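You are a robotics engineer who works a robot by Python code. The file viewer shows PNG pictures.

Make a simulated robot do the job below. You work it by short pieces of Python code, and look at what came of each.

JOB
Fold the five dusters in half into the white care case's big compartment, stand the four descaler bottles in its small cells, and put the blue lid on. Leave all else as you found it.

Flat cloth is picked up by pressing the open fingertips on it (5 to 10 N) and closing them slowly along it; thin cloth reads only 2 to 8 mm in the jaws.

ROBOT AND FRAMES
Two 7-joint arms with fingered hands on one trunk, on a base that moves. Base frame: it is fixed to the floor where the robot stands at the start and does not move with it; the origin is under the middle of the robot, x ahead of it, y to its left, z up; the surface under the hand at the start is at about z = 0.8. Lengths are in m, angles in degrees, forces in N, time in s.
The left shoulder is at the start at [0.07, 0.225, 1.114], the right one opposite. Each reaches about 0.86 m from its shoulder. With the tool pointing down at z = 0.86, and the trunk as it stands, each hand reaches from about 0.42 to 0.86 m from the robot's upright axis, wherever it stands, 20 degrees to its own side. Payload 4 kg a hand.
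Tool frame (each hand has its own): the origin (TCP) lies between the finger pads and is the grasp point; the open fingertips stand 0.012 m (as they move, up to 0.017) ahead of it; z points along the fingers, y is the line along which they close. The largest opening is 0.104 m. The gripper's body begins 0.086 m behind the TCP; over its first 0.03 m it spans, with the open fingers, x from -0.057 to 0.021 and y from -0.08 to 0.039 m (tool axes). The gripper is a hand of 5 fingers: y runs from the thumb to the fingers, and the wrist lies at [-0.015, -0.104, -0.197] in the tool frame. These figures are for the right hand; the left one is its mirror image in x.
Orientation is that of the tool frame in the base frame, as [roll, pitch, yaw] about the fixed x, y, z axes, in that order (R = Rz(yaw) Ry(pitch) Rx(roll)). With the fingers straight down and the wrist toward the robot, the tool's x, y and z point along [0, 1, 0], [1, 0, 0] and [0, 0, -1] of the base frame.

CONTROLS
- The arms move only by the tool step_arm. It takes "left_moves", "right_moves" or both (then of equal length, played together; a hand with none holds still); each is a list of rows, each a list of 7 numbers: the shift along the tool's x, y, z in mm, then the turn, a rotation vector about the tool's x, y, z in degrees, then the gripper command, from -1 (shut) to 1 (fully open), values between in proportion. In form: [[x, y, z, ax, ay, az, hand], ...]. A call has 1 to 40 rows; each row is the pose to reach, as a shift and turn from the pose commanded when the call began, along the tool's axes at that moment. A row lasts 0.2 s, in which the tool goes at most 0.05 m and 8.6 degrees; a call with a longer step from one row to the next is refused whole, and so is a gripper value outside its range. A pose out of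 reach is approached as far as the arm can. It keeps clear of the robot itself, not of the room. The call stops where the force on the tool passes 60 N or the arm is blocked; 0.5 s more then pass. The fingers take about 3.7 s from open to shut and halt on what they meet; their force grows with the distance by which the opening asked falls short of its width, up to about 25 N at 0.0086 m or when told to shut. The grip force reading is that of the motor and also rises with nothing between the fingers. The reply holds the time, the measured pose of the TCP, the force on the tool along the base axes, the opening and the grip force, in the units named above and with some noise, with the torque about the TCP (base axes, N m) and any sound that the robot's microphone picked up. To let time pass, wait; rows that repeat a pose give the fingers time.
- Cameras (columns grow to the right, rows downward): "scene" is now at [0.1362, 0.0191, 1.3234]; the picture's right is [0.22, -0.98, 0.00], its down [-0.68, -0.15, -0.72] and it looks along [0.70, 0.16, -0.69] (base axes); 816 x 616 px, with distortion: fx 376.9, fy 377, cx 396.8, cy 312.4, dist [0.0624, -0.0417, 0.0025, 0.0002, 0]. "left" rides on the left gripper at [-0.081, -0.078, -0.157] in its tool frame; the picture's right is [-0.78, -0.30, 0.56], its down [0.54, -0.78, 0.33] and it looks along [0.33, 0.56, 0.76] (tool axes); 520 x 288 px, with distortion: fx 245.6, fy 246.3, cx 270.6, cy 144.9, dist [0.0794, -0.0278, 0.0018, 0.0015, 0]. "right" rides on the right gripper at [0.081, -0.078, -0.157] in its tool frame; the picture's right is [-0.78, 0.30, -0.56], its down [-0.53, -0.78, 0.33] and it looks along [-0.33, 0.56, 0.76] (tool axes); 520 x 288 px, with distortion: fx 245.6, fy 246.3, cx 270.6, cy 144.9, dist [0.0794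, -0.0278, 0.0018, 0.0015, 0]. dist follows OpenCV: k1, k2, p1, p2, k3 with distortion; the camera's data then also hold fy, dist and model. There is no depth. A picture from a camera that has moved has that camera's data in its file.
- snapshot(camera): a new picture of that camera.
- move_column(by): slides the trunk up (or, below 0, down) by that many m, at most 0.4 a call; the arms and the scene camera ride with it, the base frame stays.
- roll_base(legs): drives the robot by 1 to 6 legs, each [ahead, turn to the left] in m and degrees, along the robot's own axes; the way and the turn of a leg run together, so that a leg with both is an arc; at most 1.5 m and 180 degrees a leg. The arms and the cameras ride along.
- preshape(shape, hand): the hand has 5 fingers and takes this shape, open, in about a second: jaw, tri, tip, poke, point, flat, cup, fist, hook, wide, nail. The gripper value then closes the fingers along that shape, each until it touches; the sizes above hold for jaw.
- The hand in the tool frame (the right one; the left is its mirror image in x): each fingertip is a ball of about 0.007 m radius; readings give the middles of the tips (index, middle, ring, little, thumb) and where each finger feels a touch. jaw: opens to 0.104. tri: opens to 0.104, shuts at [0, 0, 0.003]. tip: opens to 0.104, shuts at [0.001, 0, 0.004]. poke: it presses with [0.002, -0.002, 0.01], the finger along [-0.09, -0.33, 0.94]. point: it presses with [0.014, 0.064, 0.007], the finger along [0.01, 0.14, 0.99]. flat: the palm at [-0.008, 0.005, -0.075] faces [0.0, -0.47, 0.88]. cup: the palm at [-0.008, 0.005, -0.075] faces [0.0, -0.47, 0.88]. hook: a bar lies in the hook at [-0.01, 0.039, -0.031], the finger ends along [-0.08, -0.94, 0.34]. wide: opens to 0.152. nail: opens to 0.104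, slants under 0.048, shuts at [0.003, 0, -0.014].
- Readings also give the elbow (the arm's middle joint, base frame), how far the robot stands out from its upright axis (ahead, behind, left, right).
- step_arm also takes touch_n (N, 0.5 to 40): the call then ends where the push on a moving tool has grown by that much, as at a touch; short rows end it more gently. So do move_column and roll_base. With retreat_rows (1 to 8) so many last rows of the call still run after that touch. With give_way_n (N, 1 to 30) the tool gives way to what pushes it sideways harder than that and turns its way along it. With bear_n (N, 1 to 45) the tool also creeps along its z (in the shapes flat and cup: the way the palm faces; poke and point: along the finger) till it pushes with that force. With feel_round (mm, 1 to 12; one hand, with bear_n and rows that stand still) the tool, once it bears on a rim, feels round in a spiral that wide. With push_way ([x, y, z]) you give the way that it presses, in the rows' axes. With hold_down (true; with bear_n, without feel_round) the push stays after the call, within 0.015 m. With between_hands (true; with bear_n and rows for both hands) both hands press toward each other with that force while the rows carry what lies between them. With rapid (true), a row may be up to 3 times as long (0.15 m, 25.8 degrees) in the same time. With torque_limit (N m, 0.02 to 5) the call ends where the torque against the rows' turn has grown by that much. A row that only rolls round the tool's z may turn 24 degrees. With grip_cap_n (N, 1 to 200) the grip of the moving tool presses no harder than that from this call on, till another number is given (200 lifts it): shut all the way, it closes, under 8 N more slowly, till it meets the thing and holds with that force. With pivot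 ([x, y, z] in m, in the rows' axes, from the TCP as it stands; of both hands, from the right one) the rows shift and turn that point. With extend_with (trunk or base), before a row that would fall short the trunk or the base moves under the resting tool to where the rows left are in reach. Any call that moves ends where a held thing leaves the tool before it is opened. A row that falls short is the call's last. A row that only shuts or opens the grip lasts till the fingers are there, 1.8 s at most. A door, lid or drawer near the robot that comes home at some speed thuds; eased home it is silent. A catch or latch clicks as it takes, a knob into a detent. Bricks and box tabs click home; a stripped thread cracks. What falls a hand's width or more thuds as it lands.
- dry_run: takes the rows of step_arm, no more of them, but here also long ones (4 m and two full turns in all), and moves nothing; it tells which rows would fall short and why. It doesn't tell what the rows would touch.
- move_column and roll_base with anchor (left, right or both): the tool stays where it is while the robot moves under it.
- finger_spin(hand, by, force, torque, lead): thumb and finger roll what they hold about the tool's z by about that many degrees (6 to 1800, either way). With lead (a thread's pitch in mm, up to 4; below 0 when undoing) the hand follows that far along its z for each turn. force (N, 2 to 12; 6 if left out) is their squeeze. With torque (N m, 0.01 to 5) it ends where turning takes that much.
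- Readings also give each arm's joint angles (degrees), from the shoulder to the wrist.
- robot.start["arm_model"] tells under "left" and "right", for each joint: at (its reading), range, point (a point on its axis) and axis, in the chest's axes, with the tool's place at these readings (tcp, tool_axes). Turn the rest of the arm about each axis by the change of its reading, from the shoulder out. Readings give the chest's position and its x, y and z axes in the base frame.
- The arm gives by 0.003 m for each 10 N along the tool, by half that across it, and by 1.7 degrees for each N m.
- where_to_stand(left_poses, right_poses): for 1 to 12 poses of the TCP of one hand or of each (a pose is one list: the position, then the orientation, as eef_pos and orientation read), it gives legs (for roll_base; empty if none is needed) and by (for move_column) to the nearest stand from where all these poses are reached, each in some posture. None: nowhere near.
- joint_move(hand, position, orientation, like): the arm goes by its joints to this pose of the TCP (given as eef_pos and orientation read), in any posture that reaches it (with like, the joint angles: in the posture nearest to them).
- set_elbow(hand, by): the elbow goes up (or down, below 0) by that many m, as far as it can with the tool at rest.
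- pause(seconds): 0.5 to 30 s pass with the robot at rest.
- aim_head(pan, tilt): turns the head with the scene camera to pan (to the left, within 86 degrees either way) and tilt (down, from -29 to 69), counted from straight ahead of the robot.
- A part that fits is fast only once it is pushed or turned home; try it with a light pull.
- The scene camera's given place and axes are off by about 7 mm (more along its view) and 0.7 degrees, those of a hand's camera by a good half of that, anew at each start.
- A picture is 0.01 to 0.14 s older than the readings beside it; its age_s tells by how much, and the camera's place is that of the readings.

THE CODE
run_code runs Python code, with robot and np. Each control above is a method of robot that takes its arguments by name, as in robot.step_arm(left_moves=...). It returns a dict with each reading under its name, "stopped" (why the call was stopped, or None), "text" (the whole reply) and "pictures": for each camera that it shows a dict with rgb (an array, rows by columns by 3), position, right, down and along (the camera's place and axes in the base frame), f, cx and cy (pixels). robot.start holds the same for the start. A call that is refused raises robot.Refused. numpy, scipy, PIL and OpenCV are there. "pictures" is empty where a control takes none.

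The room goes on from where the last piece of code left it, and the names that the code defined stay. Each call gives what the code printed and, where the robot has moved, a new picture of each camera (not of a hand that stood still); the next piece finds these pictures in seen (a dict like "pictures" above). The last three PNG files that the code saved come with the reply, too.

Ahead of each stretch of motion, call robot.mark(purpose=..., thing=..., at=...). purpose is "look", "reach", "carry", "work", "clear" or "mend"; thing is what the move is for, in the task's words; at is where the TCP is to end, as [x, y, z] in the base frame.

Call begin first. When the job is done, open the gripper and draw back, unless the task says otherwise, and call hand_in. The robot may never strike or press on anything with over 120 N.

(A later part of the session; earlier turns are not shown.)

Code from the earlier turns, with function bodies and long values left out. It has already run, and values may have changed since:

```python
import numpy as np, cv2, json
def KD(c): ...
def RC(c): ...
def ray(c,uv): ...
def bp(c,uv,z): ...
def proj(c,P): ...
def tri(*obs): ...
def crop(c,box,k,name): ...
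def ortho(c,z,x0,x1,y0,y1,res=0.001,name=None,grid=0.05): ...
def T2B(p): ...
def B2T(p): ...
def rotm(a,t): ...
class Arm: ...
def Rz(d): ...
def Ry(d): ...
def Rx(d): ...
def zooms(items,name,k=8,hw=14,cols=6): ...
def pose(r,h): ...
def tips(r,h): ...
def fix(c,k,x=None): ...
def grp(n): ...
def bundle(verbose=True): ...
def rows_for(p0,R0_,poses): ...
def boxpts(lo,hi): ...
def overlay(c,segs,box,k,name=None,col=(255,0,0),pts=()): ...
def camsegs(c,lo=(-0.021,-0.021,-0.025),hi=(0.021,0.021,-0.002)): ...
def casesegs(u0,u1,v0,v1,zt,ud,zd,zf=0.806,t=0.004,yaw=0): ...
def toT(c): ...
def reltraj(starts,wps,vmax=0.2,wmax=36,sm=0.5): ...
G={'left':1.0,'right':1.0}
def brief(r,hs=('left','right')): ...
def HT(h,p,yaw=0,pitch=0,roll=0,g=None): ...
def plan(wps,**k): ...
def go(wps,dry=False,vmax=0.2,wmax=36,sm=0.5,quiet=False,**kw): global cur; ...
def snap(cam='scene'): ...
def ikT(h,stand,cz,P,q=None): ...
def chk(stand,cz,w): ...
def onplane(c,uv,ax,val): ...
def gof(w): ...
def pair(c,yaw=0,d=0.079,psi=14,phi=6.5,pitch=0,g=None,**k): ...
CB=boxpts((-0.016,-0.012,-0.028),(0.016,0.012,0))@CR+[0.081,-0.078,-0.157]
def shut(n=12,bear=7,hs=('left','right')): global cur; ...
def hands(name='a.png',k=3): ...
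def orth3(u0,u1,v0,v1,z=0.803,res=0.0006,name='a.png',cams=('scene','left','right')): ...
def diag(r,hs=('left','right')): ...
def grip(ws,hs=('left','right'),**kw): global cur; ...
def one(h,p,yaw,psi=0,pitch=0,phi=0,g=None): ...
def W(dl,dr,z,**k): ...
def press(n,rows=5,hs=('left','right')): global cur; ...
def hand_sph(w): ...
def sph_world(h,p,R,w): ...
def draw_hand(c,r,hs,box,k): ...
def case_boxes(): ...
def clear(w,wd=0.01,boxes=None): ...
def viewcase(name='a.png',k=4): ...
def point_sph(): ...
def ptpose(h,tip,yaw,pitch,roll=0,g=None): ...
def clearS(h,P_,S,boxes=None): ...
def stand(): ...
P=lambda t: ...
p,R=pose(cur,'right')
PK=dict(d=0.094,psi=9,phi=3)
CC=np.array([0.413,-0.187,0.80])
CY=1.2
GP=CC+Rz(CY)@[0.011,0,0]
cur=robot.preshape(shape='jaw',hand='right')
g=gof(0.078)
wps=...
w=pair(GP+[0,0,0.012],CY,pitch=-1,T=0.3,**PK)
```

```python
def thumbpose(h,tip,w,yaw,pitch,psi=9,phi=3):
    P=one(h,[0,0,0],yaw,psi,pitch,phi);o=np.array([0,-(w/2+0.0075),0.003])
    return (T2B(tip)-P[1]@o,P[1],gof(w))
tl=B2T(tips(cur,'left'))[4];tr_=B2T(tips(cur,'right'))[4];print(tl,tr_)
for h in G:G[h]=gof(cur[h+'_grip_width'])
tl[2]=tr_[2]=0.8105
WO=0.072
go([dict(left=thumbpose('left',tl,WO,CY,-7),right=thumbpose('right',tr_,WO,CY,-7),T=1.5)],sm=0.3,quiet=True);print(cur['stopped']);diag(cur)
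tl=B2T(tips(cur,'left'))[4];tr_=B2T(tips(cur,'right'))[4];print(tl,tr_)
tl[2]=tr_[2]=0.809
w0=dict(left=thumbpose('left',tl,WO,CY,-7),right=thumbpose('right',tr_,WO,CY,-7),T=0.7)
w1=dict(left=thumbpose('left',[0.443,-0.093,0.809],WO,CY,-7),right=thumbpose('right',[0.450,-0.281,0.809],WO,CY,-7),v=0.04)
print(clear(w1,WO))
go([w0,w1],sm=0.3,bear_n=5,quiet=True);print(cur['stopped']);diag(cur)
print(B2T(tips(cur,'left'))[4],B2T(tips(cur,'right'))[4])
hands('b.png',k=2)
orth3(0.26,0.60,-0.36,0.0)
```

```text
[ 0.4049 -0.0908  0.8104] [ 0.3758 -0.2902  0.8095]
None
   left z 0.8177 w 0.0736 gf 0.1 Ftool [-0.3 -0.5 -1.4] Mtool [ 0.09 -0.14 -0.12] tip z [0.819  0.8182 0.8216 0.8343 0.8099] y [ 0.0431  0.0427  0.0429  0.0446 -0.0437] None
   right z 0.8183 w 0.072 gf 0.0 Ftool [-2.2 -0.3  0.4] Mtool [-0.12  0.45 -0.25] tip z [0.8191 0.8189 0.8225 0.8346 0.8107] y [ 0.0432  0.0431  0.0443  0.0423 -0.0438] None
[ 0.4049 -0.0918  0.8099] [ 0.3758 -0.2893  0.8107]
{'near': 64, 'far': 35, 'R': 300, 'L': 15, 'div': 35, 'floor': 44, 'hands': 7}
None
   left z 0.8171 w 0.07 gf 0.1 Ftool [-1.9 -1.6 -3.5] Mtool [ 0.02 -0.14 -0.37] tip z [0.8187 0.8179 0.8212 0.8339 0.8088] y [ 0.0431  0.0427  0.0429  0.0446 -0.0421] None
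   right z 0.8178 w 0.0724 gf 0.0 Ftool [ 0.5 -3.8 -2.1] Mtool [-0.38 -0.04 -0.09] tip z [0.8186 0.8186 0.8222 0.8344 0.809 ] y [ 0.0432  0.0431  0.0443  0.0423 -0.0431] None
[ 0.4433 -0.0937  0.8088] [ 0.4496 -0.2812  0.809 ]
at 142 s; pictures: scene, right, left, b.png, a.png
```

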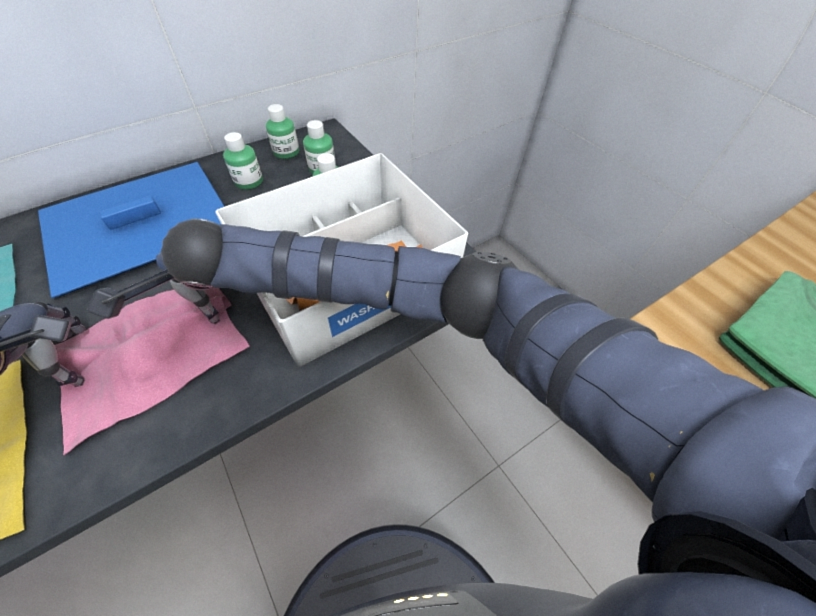

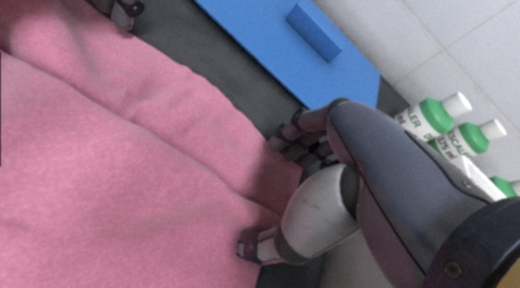

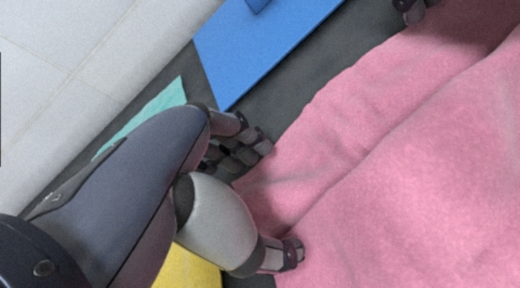

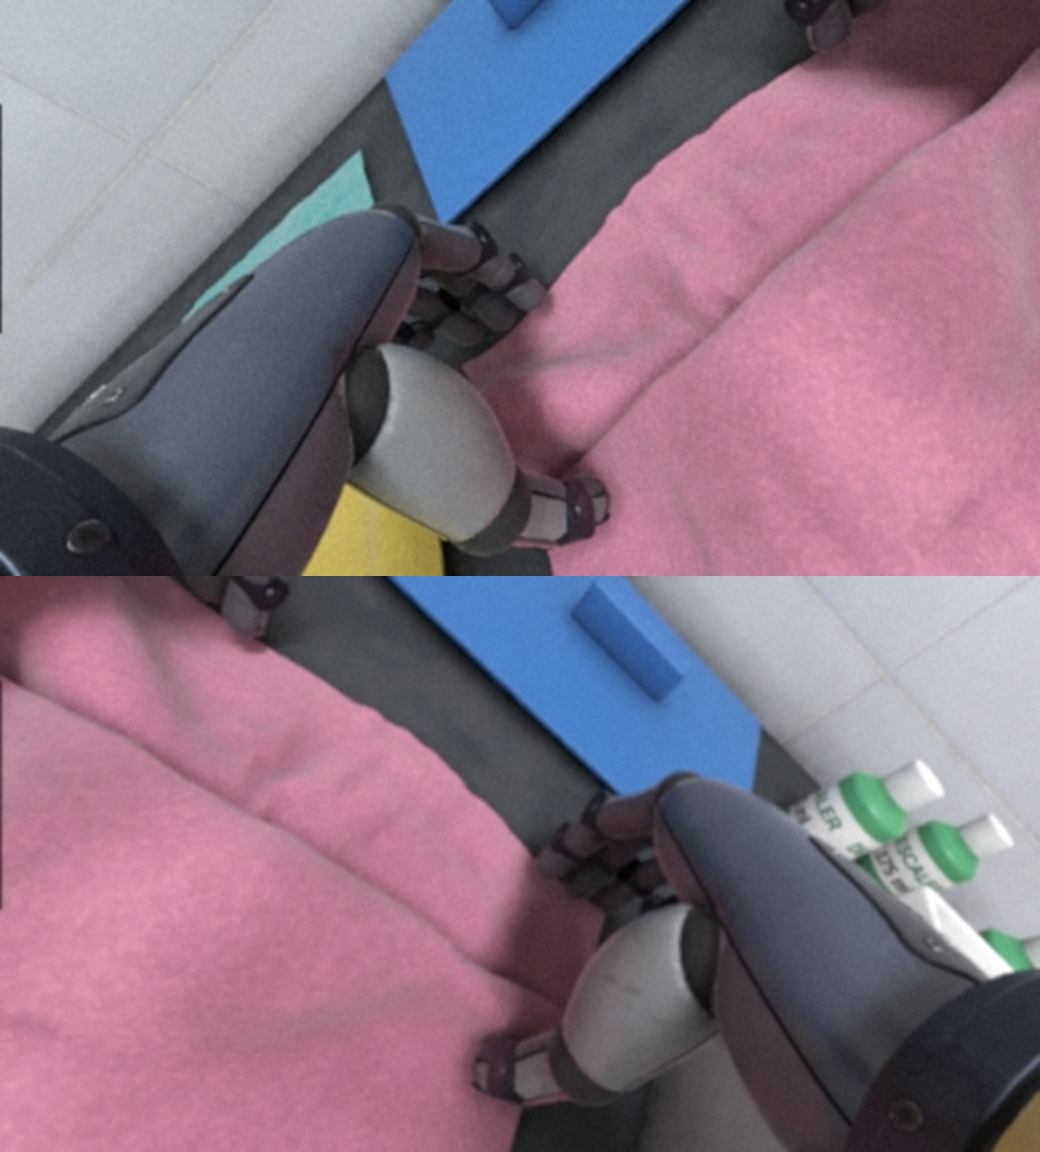

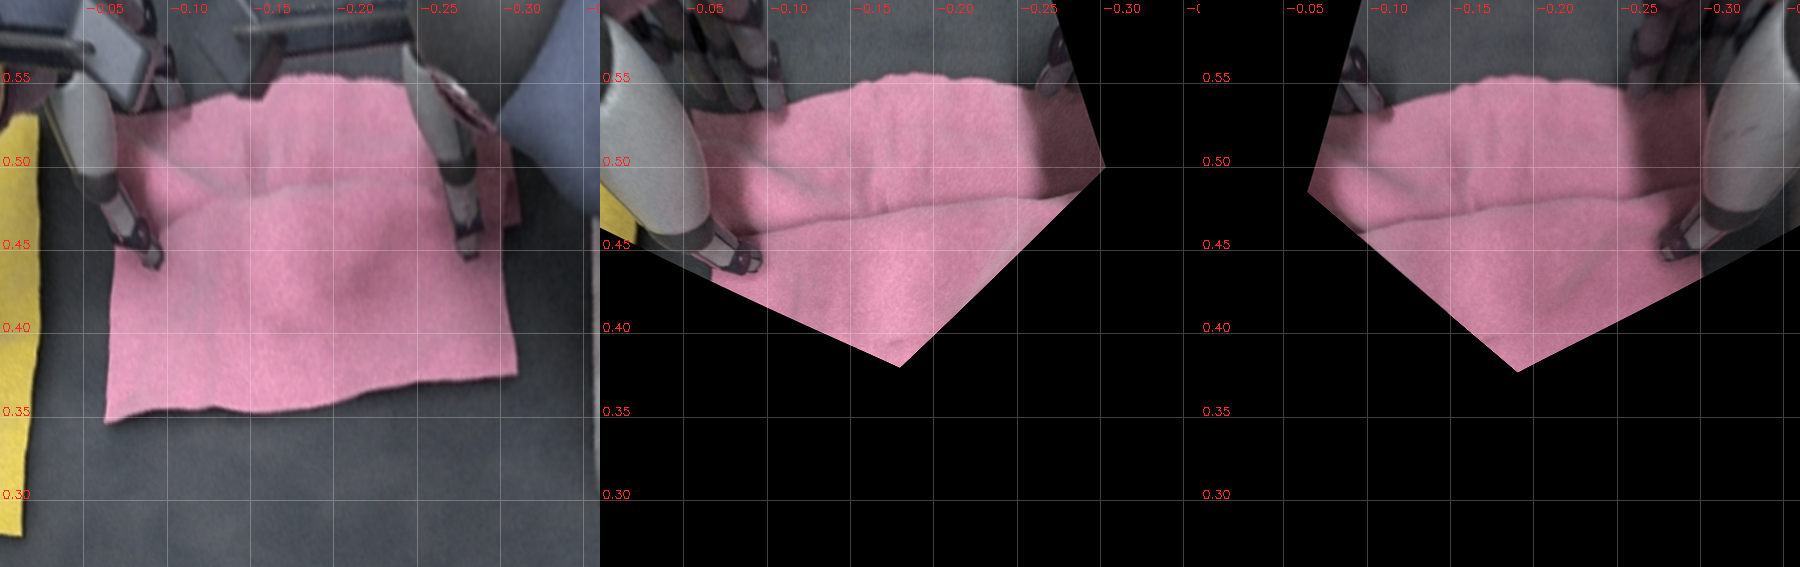

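```python
robot.mark(purpose="mend",thing="pink duster",at=list(T2B([0.39,-0.187,0.818])))
def TW(ul,ur,z,w=WO,**k): return dict(left=thumbpose('left',[ul,-0.093,z],w,CY,-7,psi=10),right=thumbpose('right',[ur,-0.281,z],w,CY,-7,psi=10),**k)
go([TW(0.44,0.447,0.828),TW(0.392,0.408,0.828),TW(0.388,0.404,0.810)],vmax=0.08,sm=0.3,quiet=True)
go([TW(0.388,0.404,0.809,T=0.6),TW(0.388-0.070,0.404-0.078,0.809,v=0.05)],sm=0.3,bear_n=4,quiet=True);print(cur['stopped']);diag(cur)
print(B2T(tips(cur,'left'))[4],B2T(tips(cur,'right'))[4])
go([TW(0.32,0.328,0.826),pair([0.43,-0.187,0.835],CY,pitch=-2.5,g=1,T=1.0,**PK)],vmax=0.1,sm=0.3,quiet=True)
orth3(0.26,0.60,-0.36,0.0)
```

```text
None
   left z 0.8136 w 0.0328 gf 0.7 Ftool [ 0.2  4.4 -4.8] Mtool [ 0.27 -0.01  0.04] tip z [0.8134 0.8122 0.8156 0.8263 0.8095] y [ 0.0252  0.0251  0.0178  0.0213 -0.0185] None
   right z 0.8171 w 0.0696 gf 0.1 Ftool [-2.4  2.2 -5.7] Mtool [ 0.23  0.43 -0.28] tip z [0.8183 0.8178 0.8195 0.8339 0.8092] y [ 0.0414  0.0431  0.042   0.0428 -0.0417] None
[ 0.3447 -0.0956  0.8095] [ 0.3289 -0.282   0.8092]
at 149 s; pictures: scene, right, left, a.png
```

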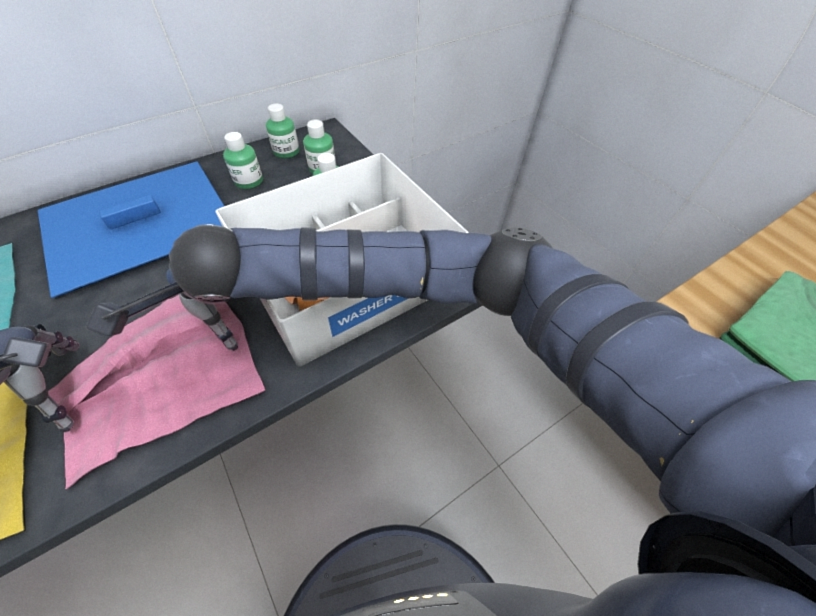

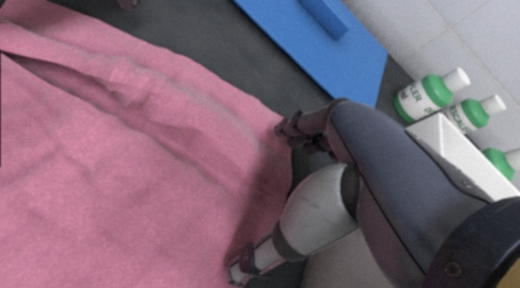

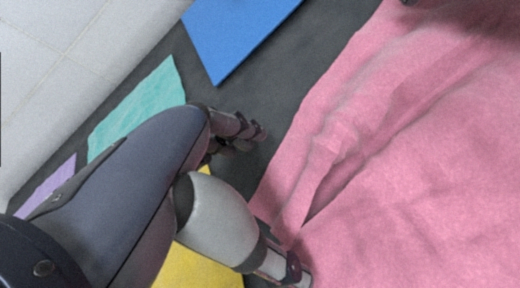

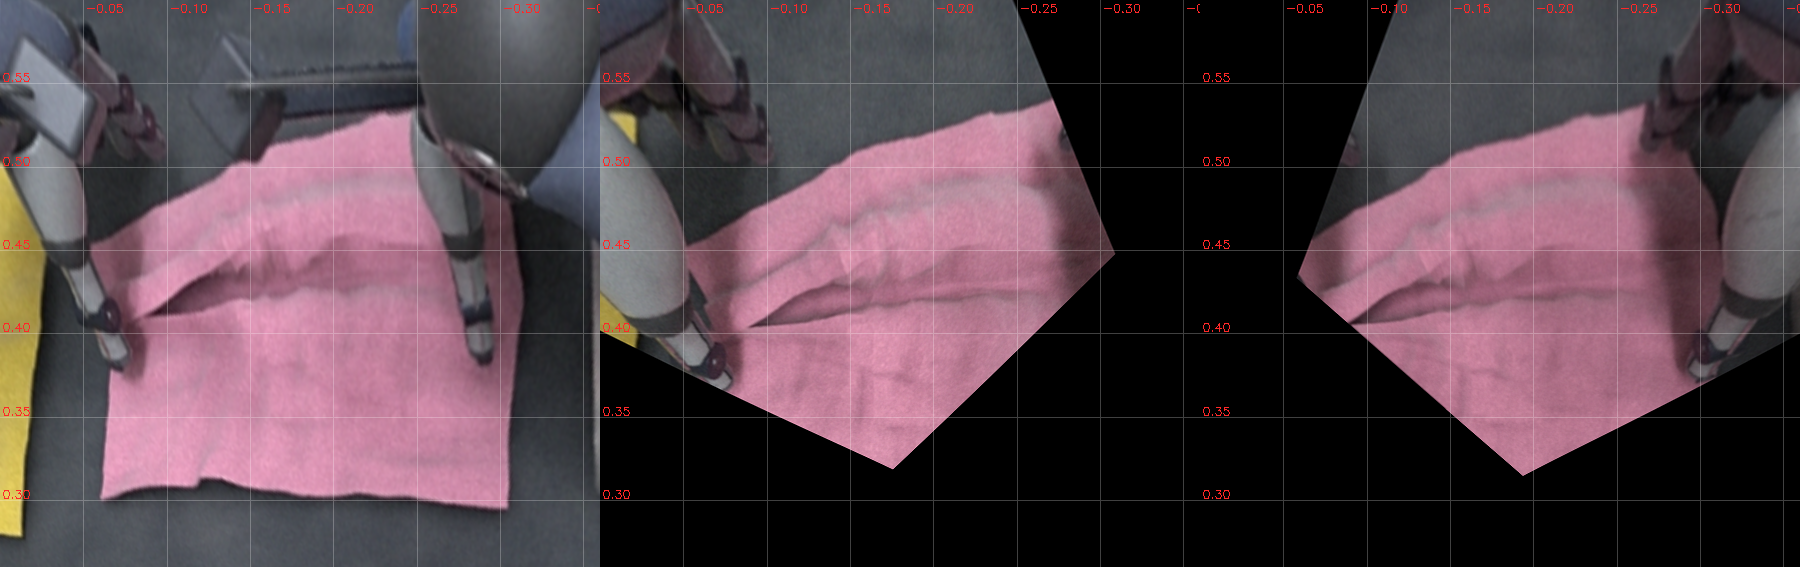

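```python
def idxpose(h,tip,yaw,pitch,psi=9,phi=0):
    P=one(h,[0,0,0],yaw,psi,pitch,phi);o=np.array([-0.006 if h=='left' else 0.006,0.059,0.003])
    return (T2B(tip)-P[1]@o,P[1],1)
I=lambda u,z,v=-0.098:dict(left=idxpose('left',[u,v,z],CY,8,psi=9))
print(clear({**I(0.457,0.81),'right':pose(cur,'right')},0.1),clear({**I(0.535,0.81),'right':pose(cur,'right')},0.1))
go([I(0.458,0.83),I(0.458,0.811)],vmax=0.07,sm=0.3,quiet=True)
go([dict(I(0.458,0.81),T=0.6),dict(I(0.537,0.81,-0.1),v=0.05)],sm=0.3,bear_n=4,quiet=True);print(cur['stopped']);diag(cur,['left'])
go([I(0.535,0.832,-0.1),dict(left=pair([0.437,-0.187,0.835],CY,pitch=-2.5,g=1,**PK)['left'])],vmax=0.1,sm=0.3,quiet=True)
orth3(0.26,0.60,-0.36,0.0)
```

```text
{'near': 48, 'far': 56, 'R': 299, 'L': 13, 'div': 28, 'floor': 47, 'hands': 21} {'near': 48, 'far': 56, 'R': 299, 'L': 13, 'div': 28, 'floor': 47, 'hands': 62}
None
   left z 0.8198 w 0.1016 gf 0.1 Ftool [-1.  -7.  -5.5] Mtool [-0.54 -0.07 -0.05] tip z [0.81   0.8081 0.8113 0.8298 0.8249] y [ 0.0581  0.0578  0.0604  0.0543 -0.0601] None
at 155 s; pictures: scene, left, a.png
```

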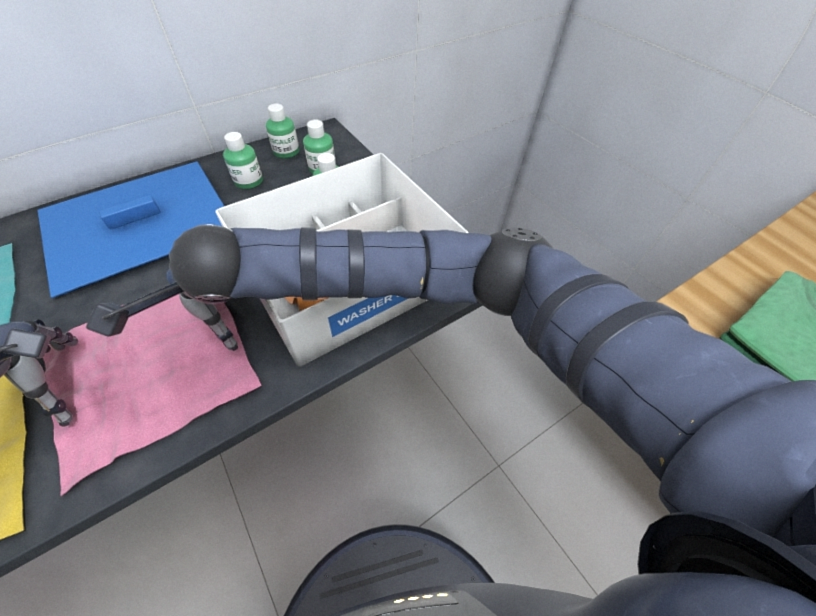

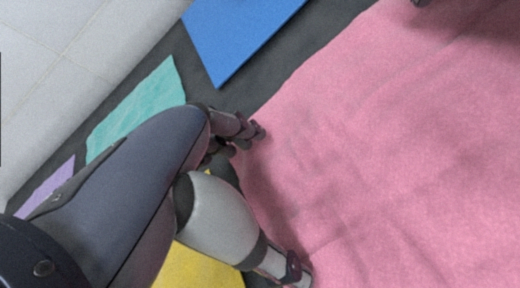

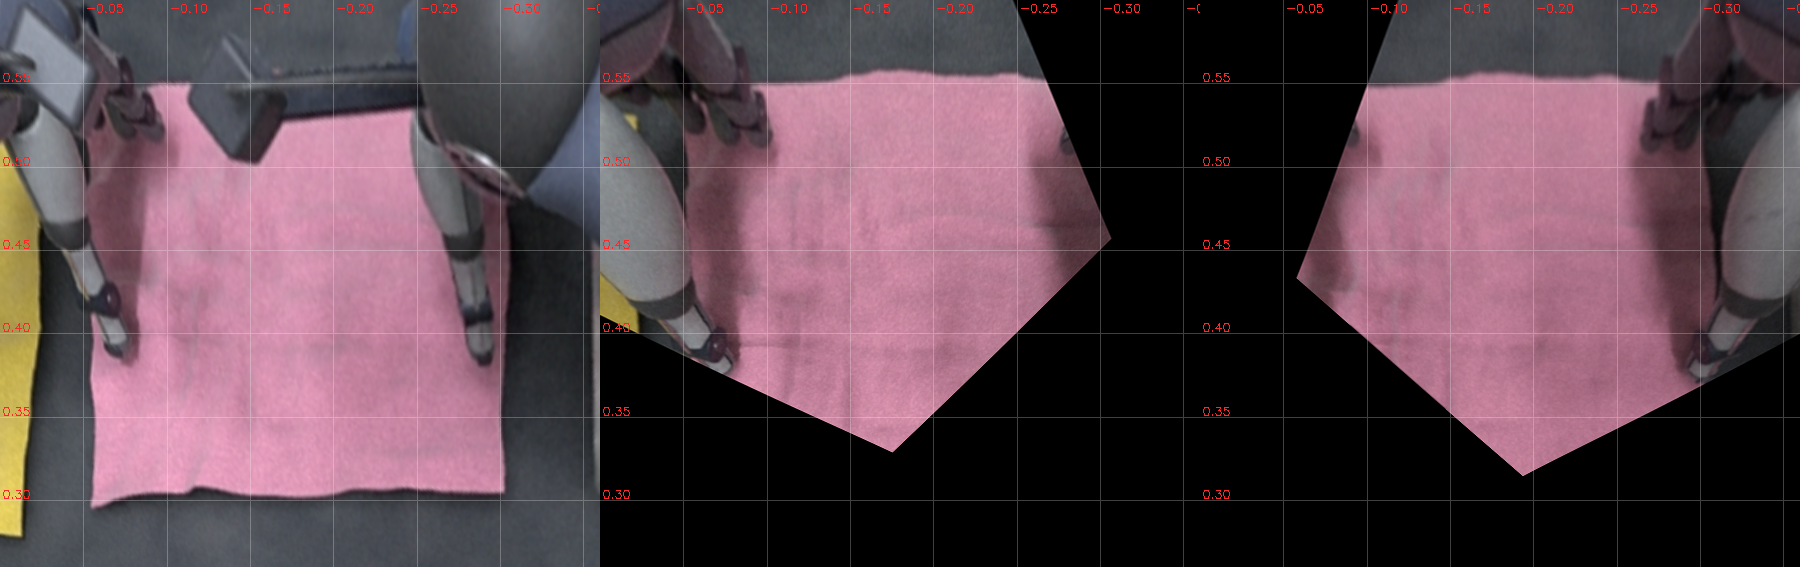

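```python
PK=dict(d=0.094,psi=9.5,phi=2)
CC=np.array([0.427,-0.179,0.80]);CY=0.8
GP=CC+Rz(CY)@[0.019,0,0]
w=pair(GP+[0,0,0.011],CY,pitch=-1.2,**PK);print(clear(w,0.1))
robot.mark(purpose="work",thing="pink duster",at=list(T2B(GP+[0,0,0.011])))
go([pair(GP+[0,0,0.018],CY,pitch=-1.2,g=1,**PK)],sm=0.3,vmax=0.08,quiet=True)
w=pair(GP+[0,0,0.011],CY,pitch=-1.2,T=0.3,**PK)
go([w,dict(w,T=1.2)],sm=0.2,bear_n=8,quiet=True);print(cur['stopped']);diag(cur)
grip([0.098,0.092,0.086,0.08,0.074])
hands('b.png',k=2)
orth3(0.26,0.60,-0.36,0.0)
```

```text
{'near': 59, 'far': 51, 'R': 305, 'L': 17, 'div': 31, 'floor': 43, 'hands': 16}
None
   left z 0.8107 w 0.1016 gf 0.1 Ftool [ 3.  -2.5 -8.6] Mtool [-0.28 -0.21 -0.16] tip z [0.8095 0.8077 0.811  0.8286 0.8084] y [ 0.0581  0.0591  0.0604  0.0554 -0.0604] None
   right z 0.8109 w 0.0952 gf 0.1 Ftool [-3.1 -1.1 -7.1] Mtool [-0.08  0.19 -0.38] tip z [0.8096 0.8085 0.811  0.8299 0.8076] y [ 0.0597  0.0598  0.0602  0.0572 -0.0583] None
165.4 None
   left z 0.8122 w 0.0464 gf 3.4 Ftool [ -1.8  -6.1 -12.1] Mtool [ 0.46  0.12 -0.29] tip z [0.8095 0.8092 0.8116 0.8228 0.8084] y [ 0.0225  0.03    0.0269  0.0294 -0.033 ] None
   right z 0.8114 w 0.0348 gf 5.2 Ftool [-0.3  3.  -5.1] Mtool [-0.52  0.2  -0.39] tip z [0.8099 0.8086 0.8099 0.823  0.8135] y [ 0.0183  0.0298  0.0295  0.0303 -0.0062] None
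at 166 s; pictures: scene, right, left, b.png, a.png
```

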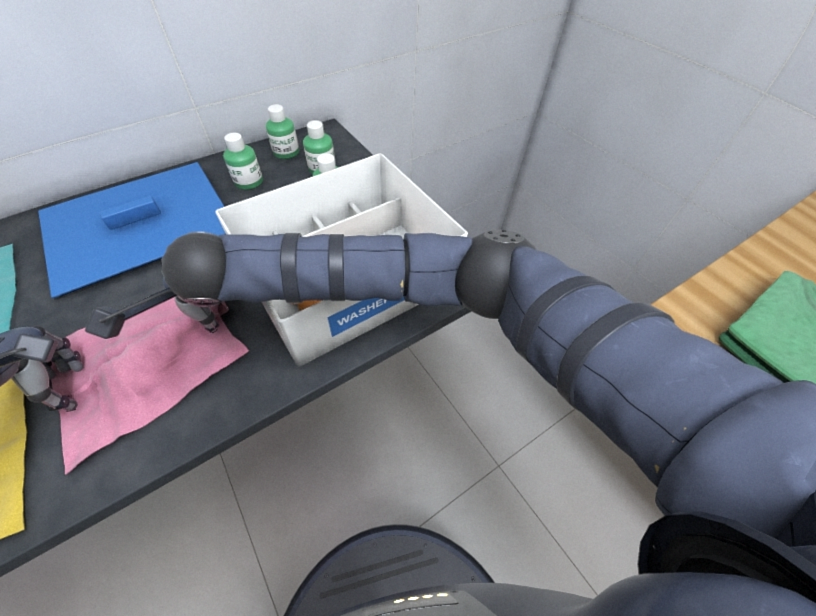

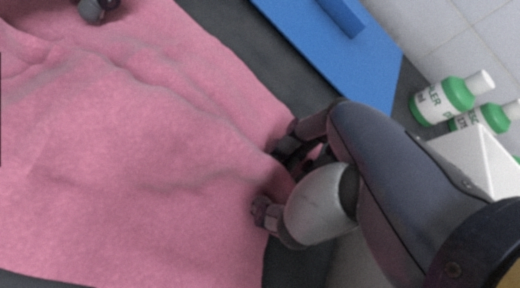

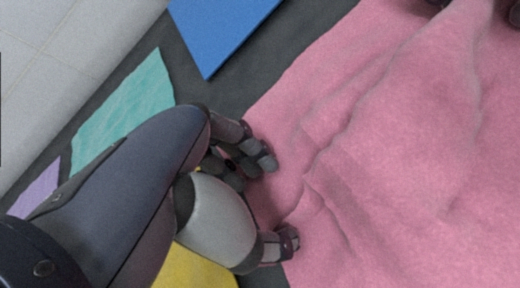

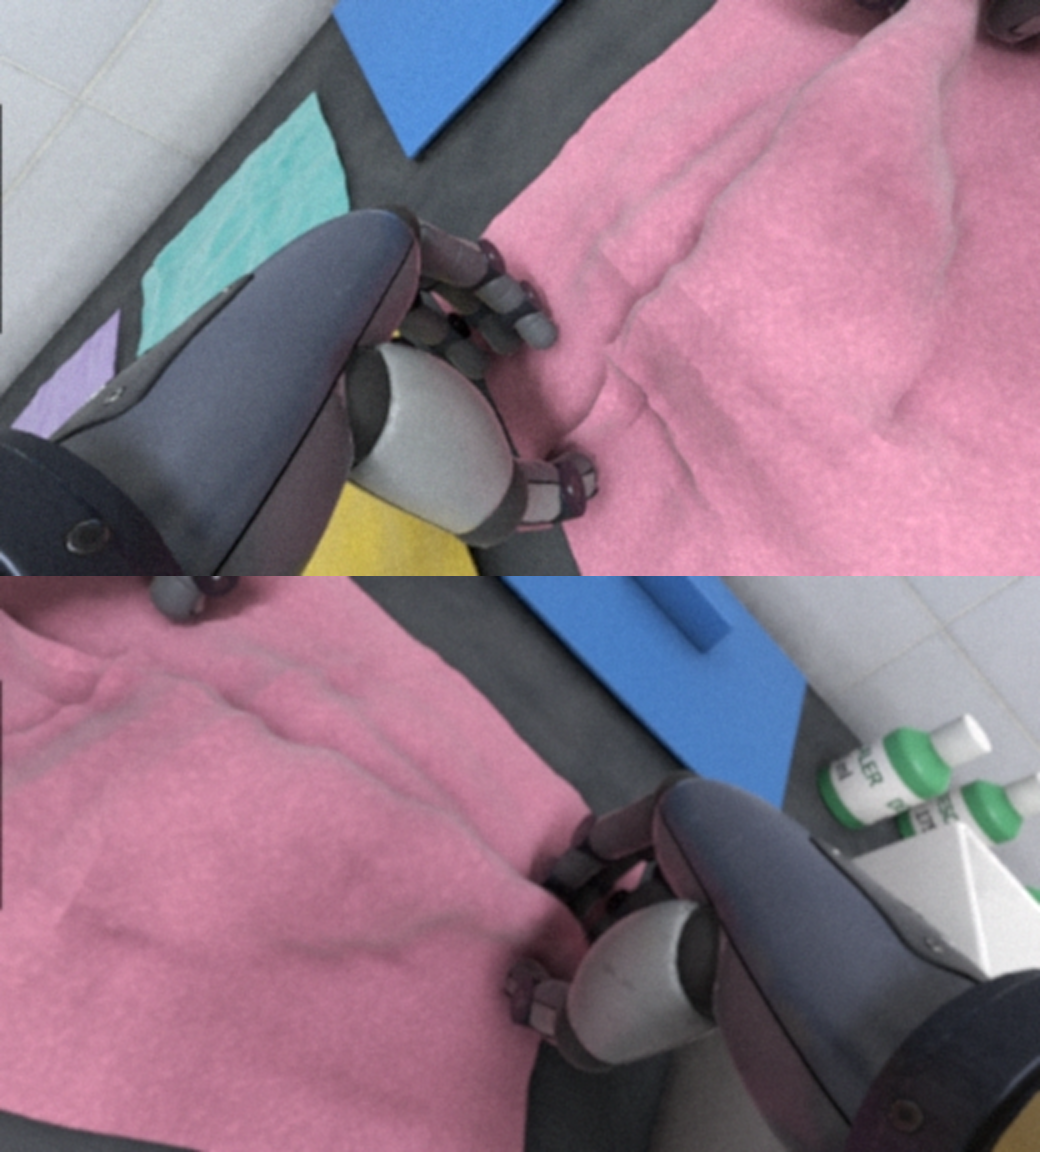

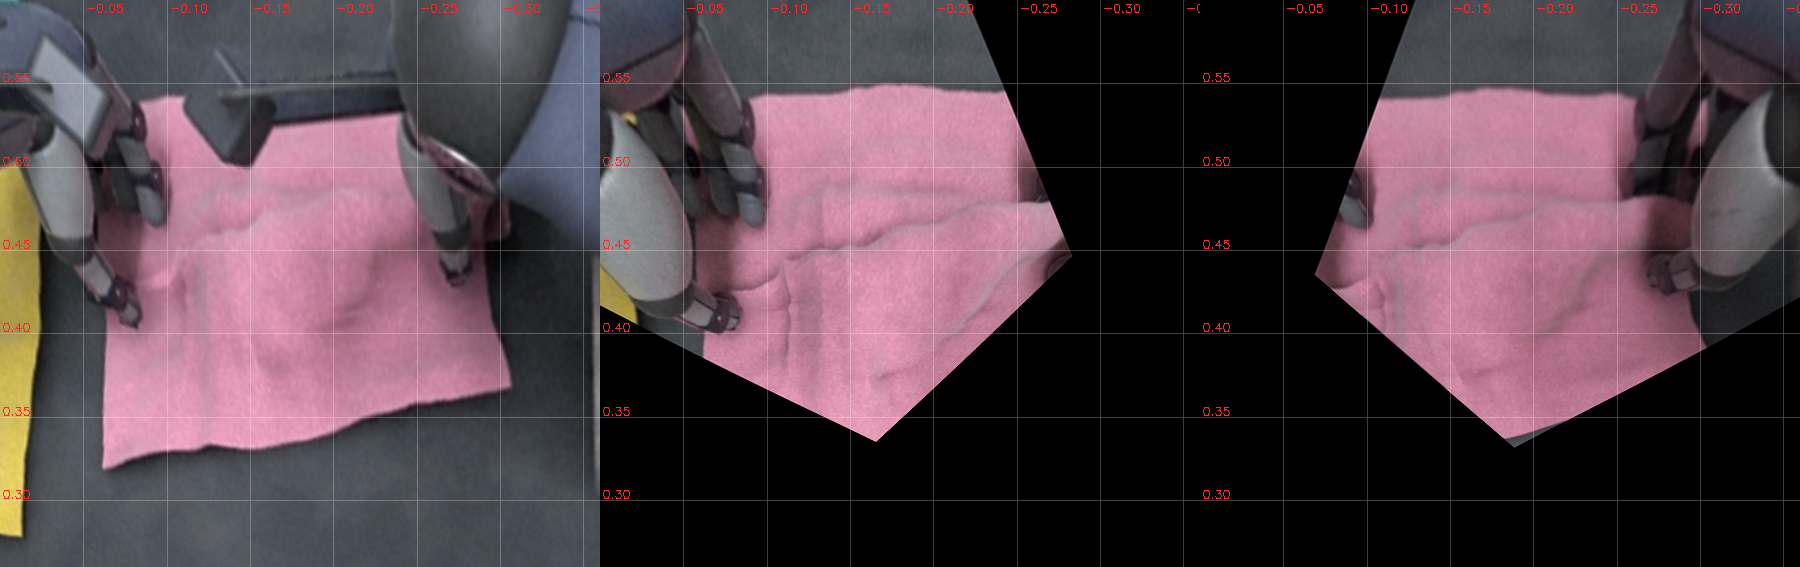

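```python
grip([0.03,0.02,0.01,0,0],grip_cap_n=12)
hands('b.png',k=2)
orth3(0.26,0.60,-0.36,0.0)
```

```text
167.7 None
   left z 0.8102 w 0.022 gf 12.2 Ftool [-1.8 -1.3 -6.1] Mtool [-0.41  0.07 -0.08] tip z [0.8082 0.808  0.8094 0.8218 0.8103] y [ 0.0094  0.0188  0.013   0.0152 -0.0095] None
   right z 0.8114 w 0.0204 gf 11.7 Ftool [-0.5  4.  -6.6] Mtool [-0.49  0.32 -0.36] tip z [0.8098 0.8082 0.8114 0.823  0.8126] y [ 0.0117  0.0216  0.0135  0.016  -0.0028] None
at 168 s; pictures: scene, right, left, b.png, a.png
```

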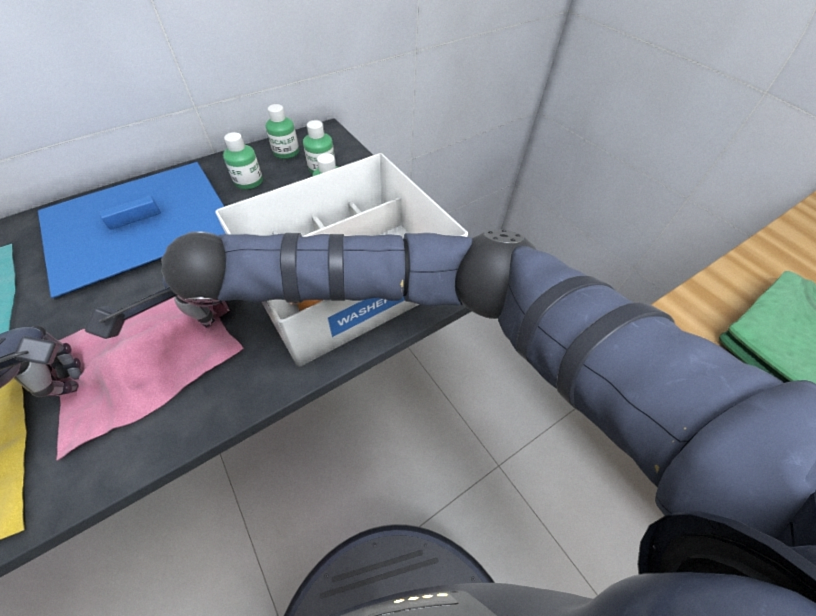

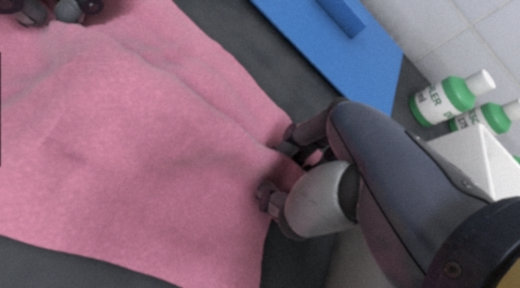

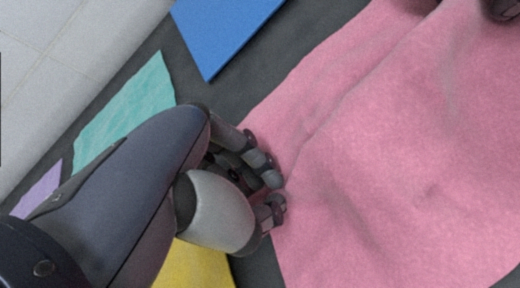

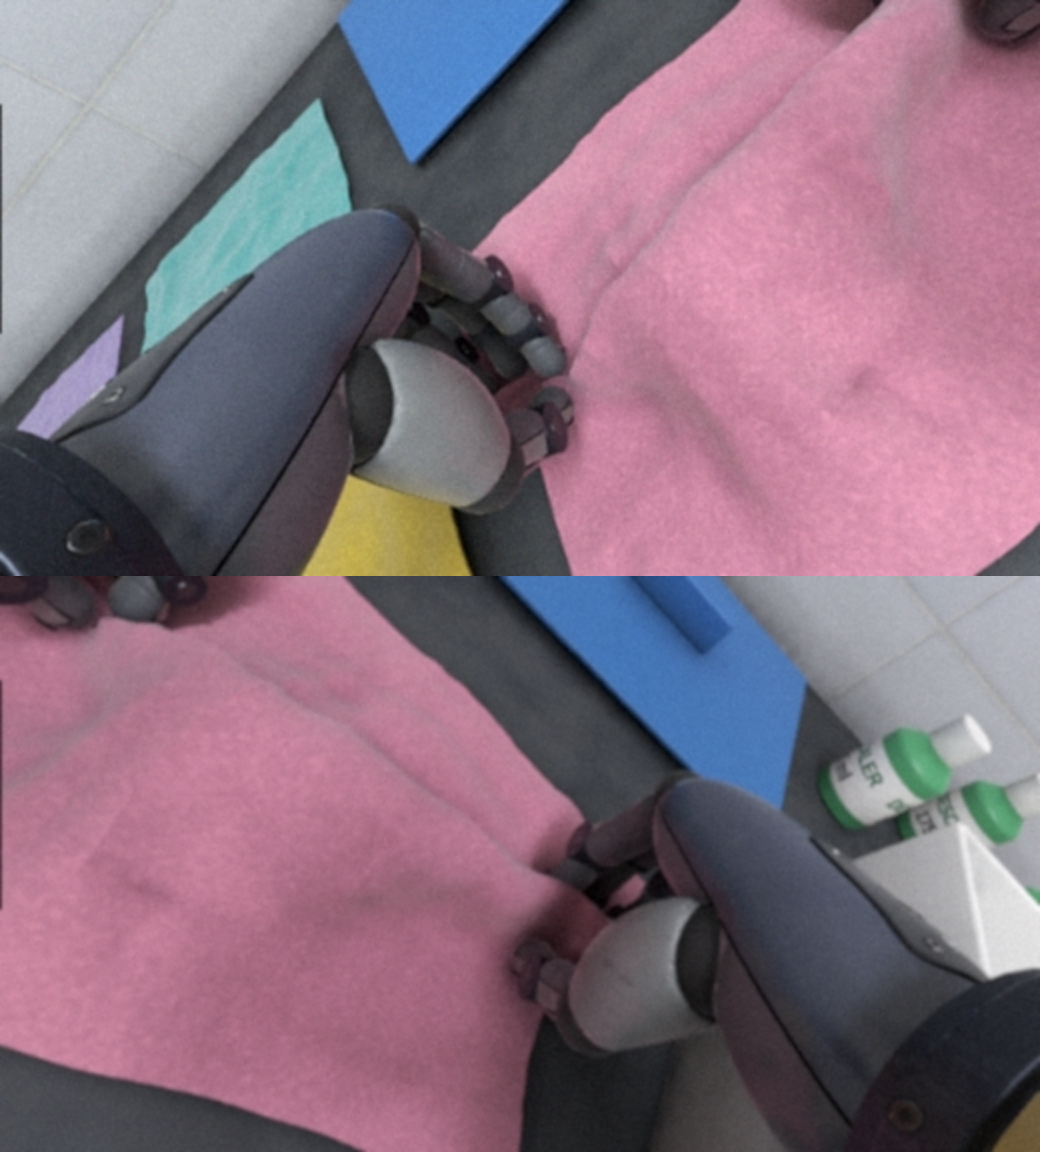

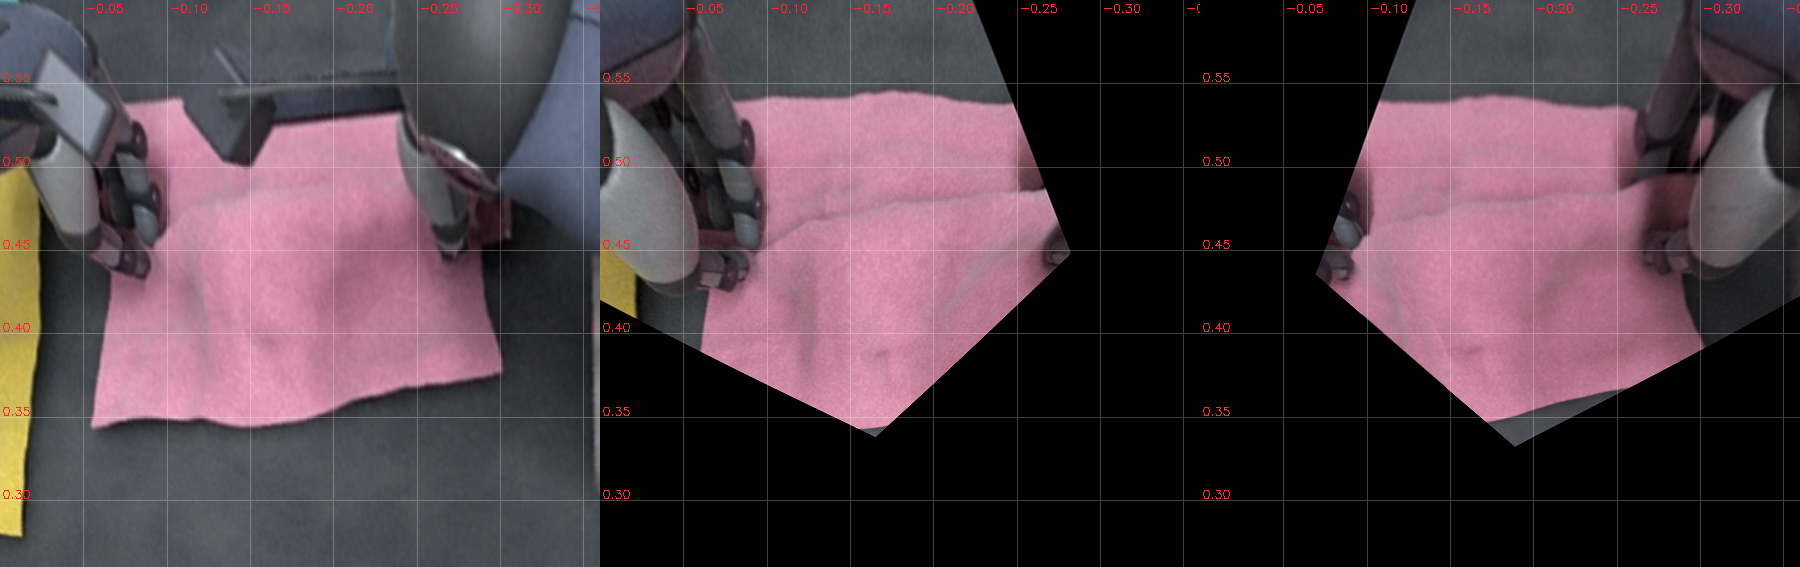

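```python
go([pair(GP+[0,0,0.018],CY,pitch=-1.2,T=0.8,**PK),pair(GP+[0,0,0.06],CY,pitch=-1.2,v=0.06,**PK)],sm=0.3,quiet=True);print(cur['stopped']);diag(cur)
hands('b.png',k=2)
crop(snap(),(0,240,320,520),4,'a.png')
```

```text
stopped in row 8 (left hand): the held thing left the tool; the commanded pose is now the measured one
   left z 0.8501 w 0.0 gf 8.7 Ftool [-1.1  0.6 -0.4] Mtool [ 0.22  0.   -0.07] tip z [0.8465 0.8462 0.85   0.8609 0.847 ] y [ 0.005   0.0066  0.0022  0.0052 -0.0063] None
   right z 0.8485 w 0.012 gf 12.0 Ftool [-1.6 -0.7  0.7] Mtool [-0.23  0.38 -0.3 ] tip z [0.8449 0.8457 0.8478 0.8587 0.849 ] y [ 0.0124  0.0108  0.009   0.0106 -0.0026] None
at 170 s; pictures: scene, right, left, b.png, a.png
```

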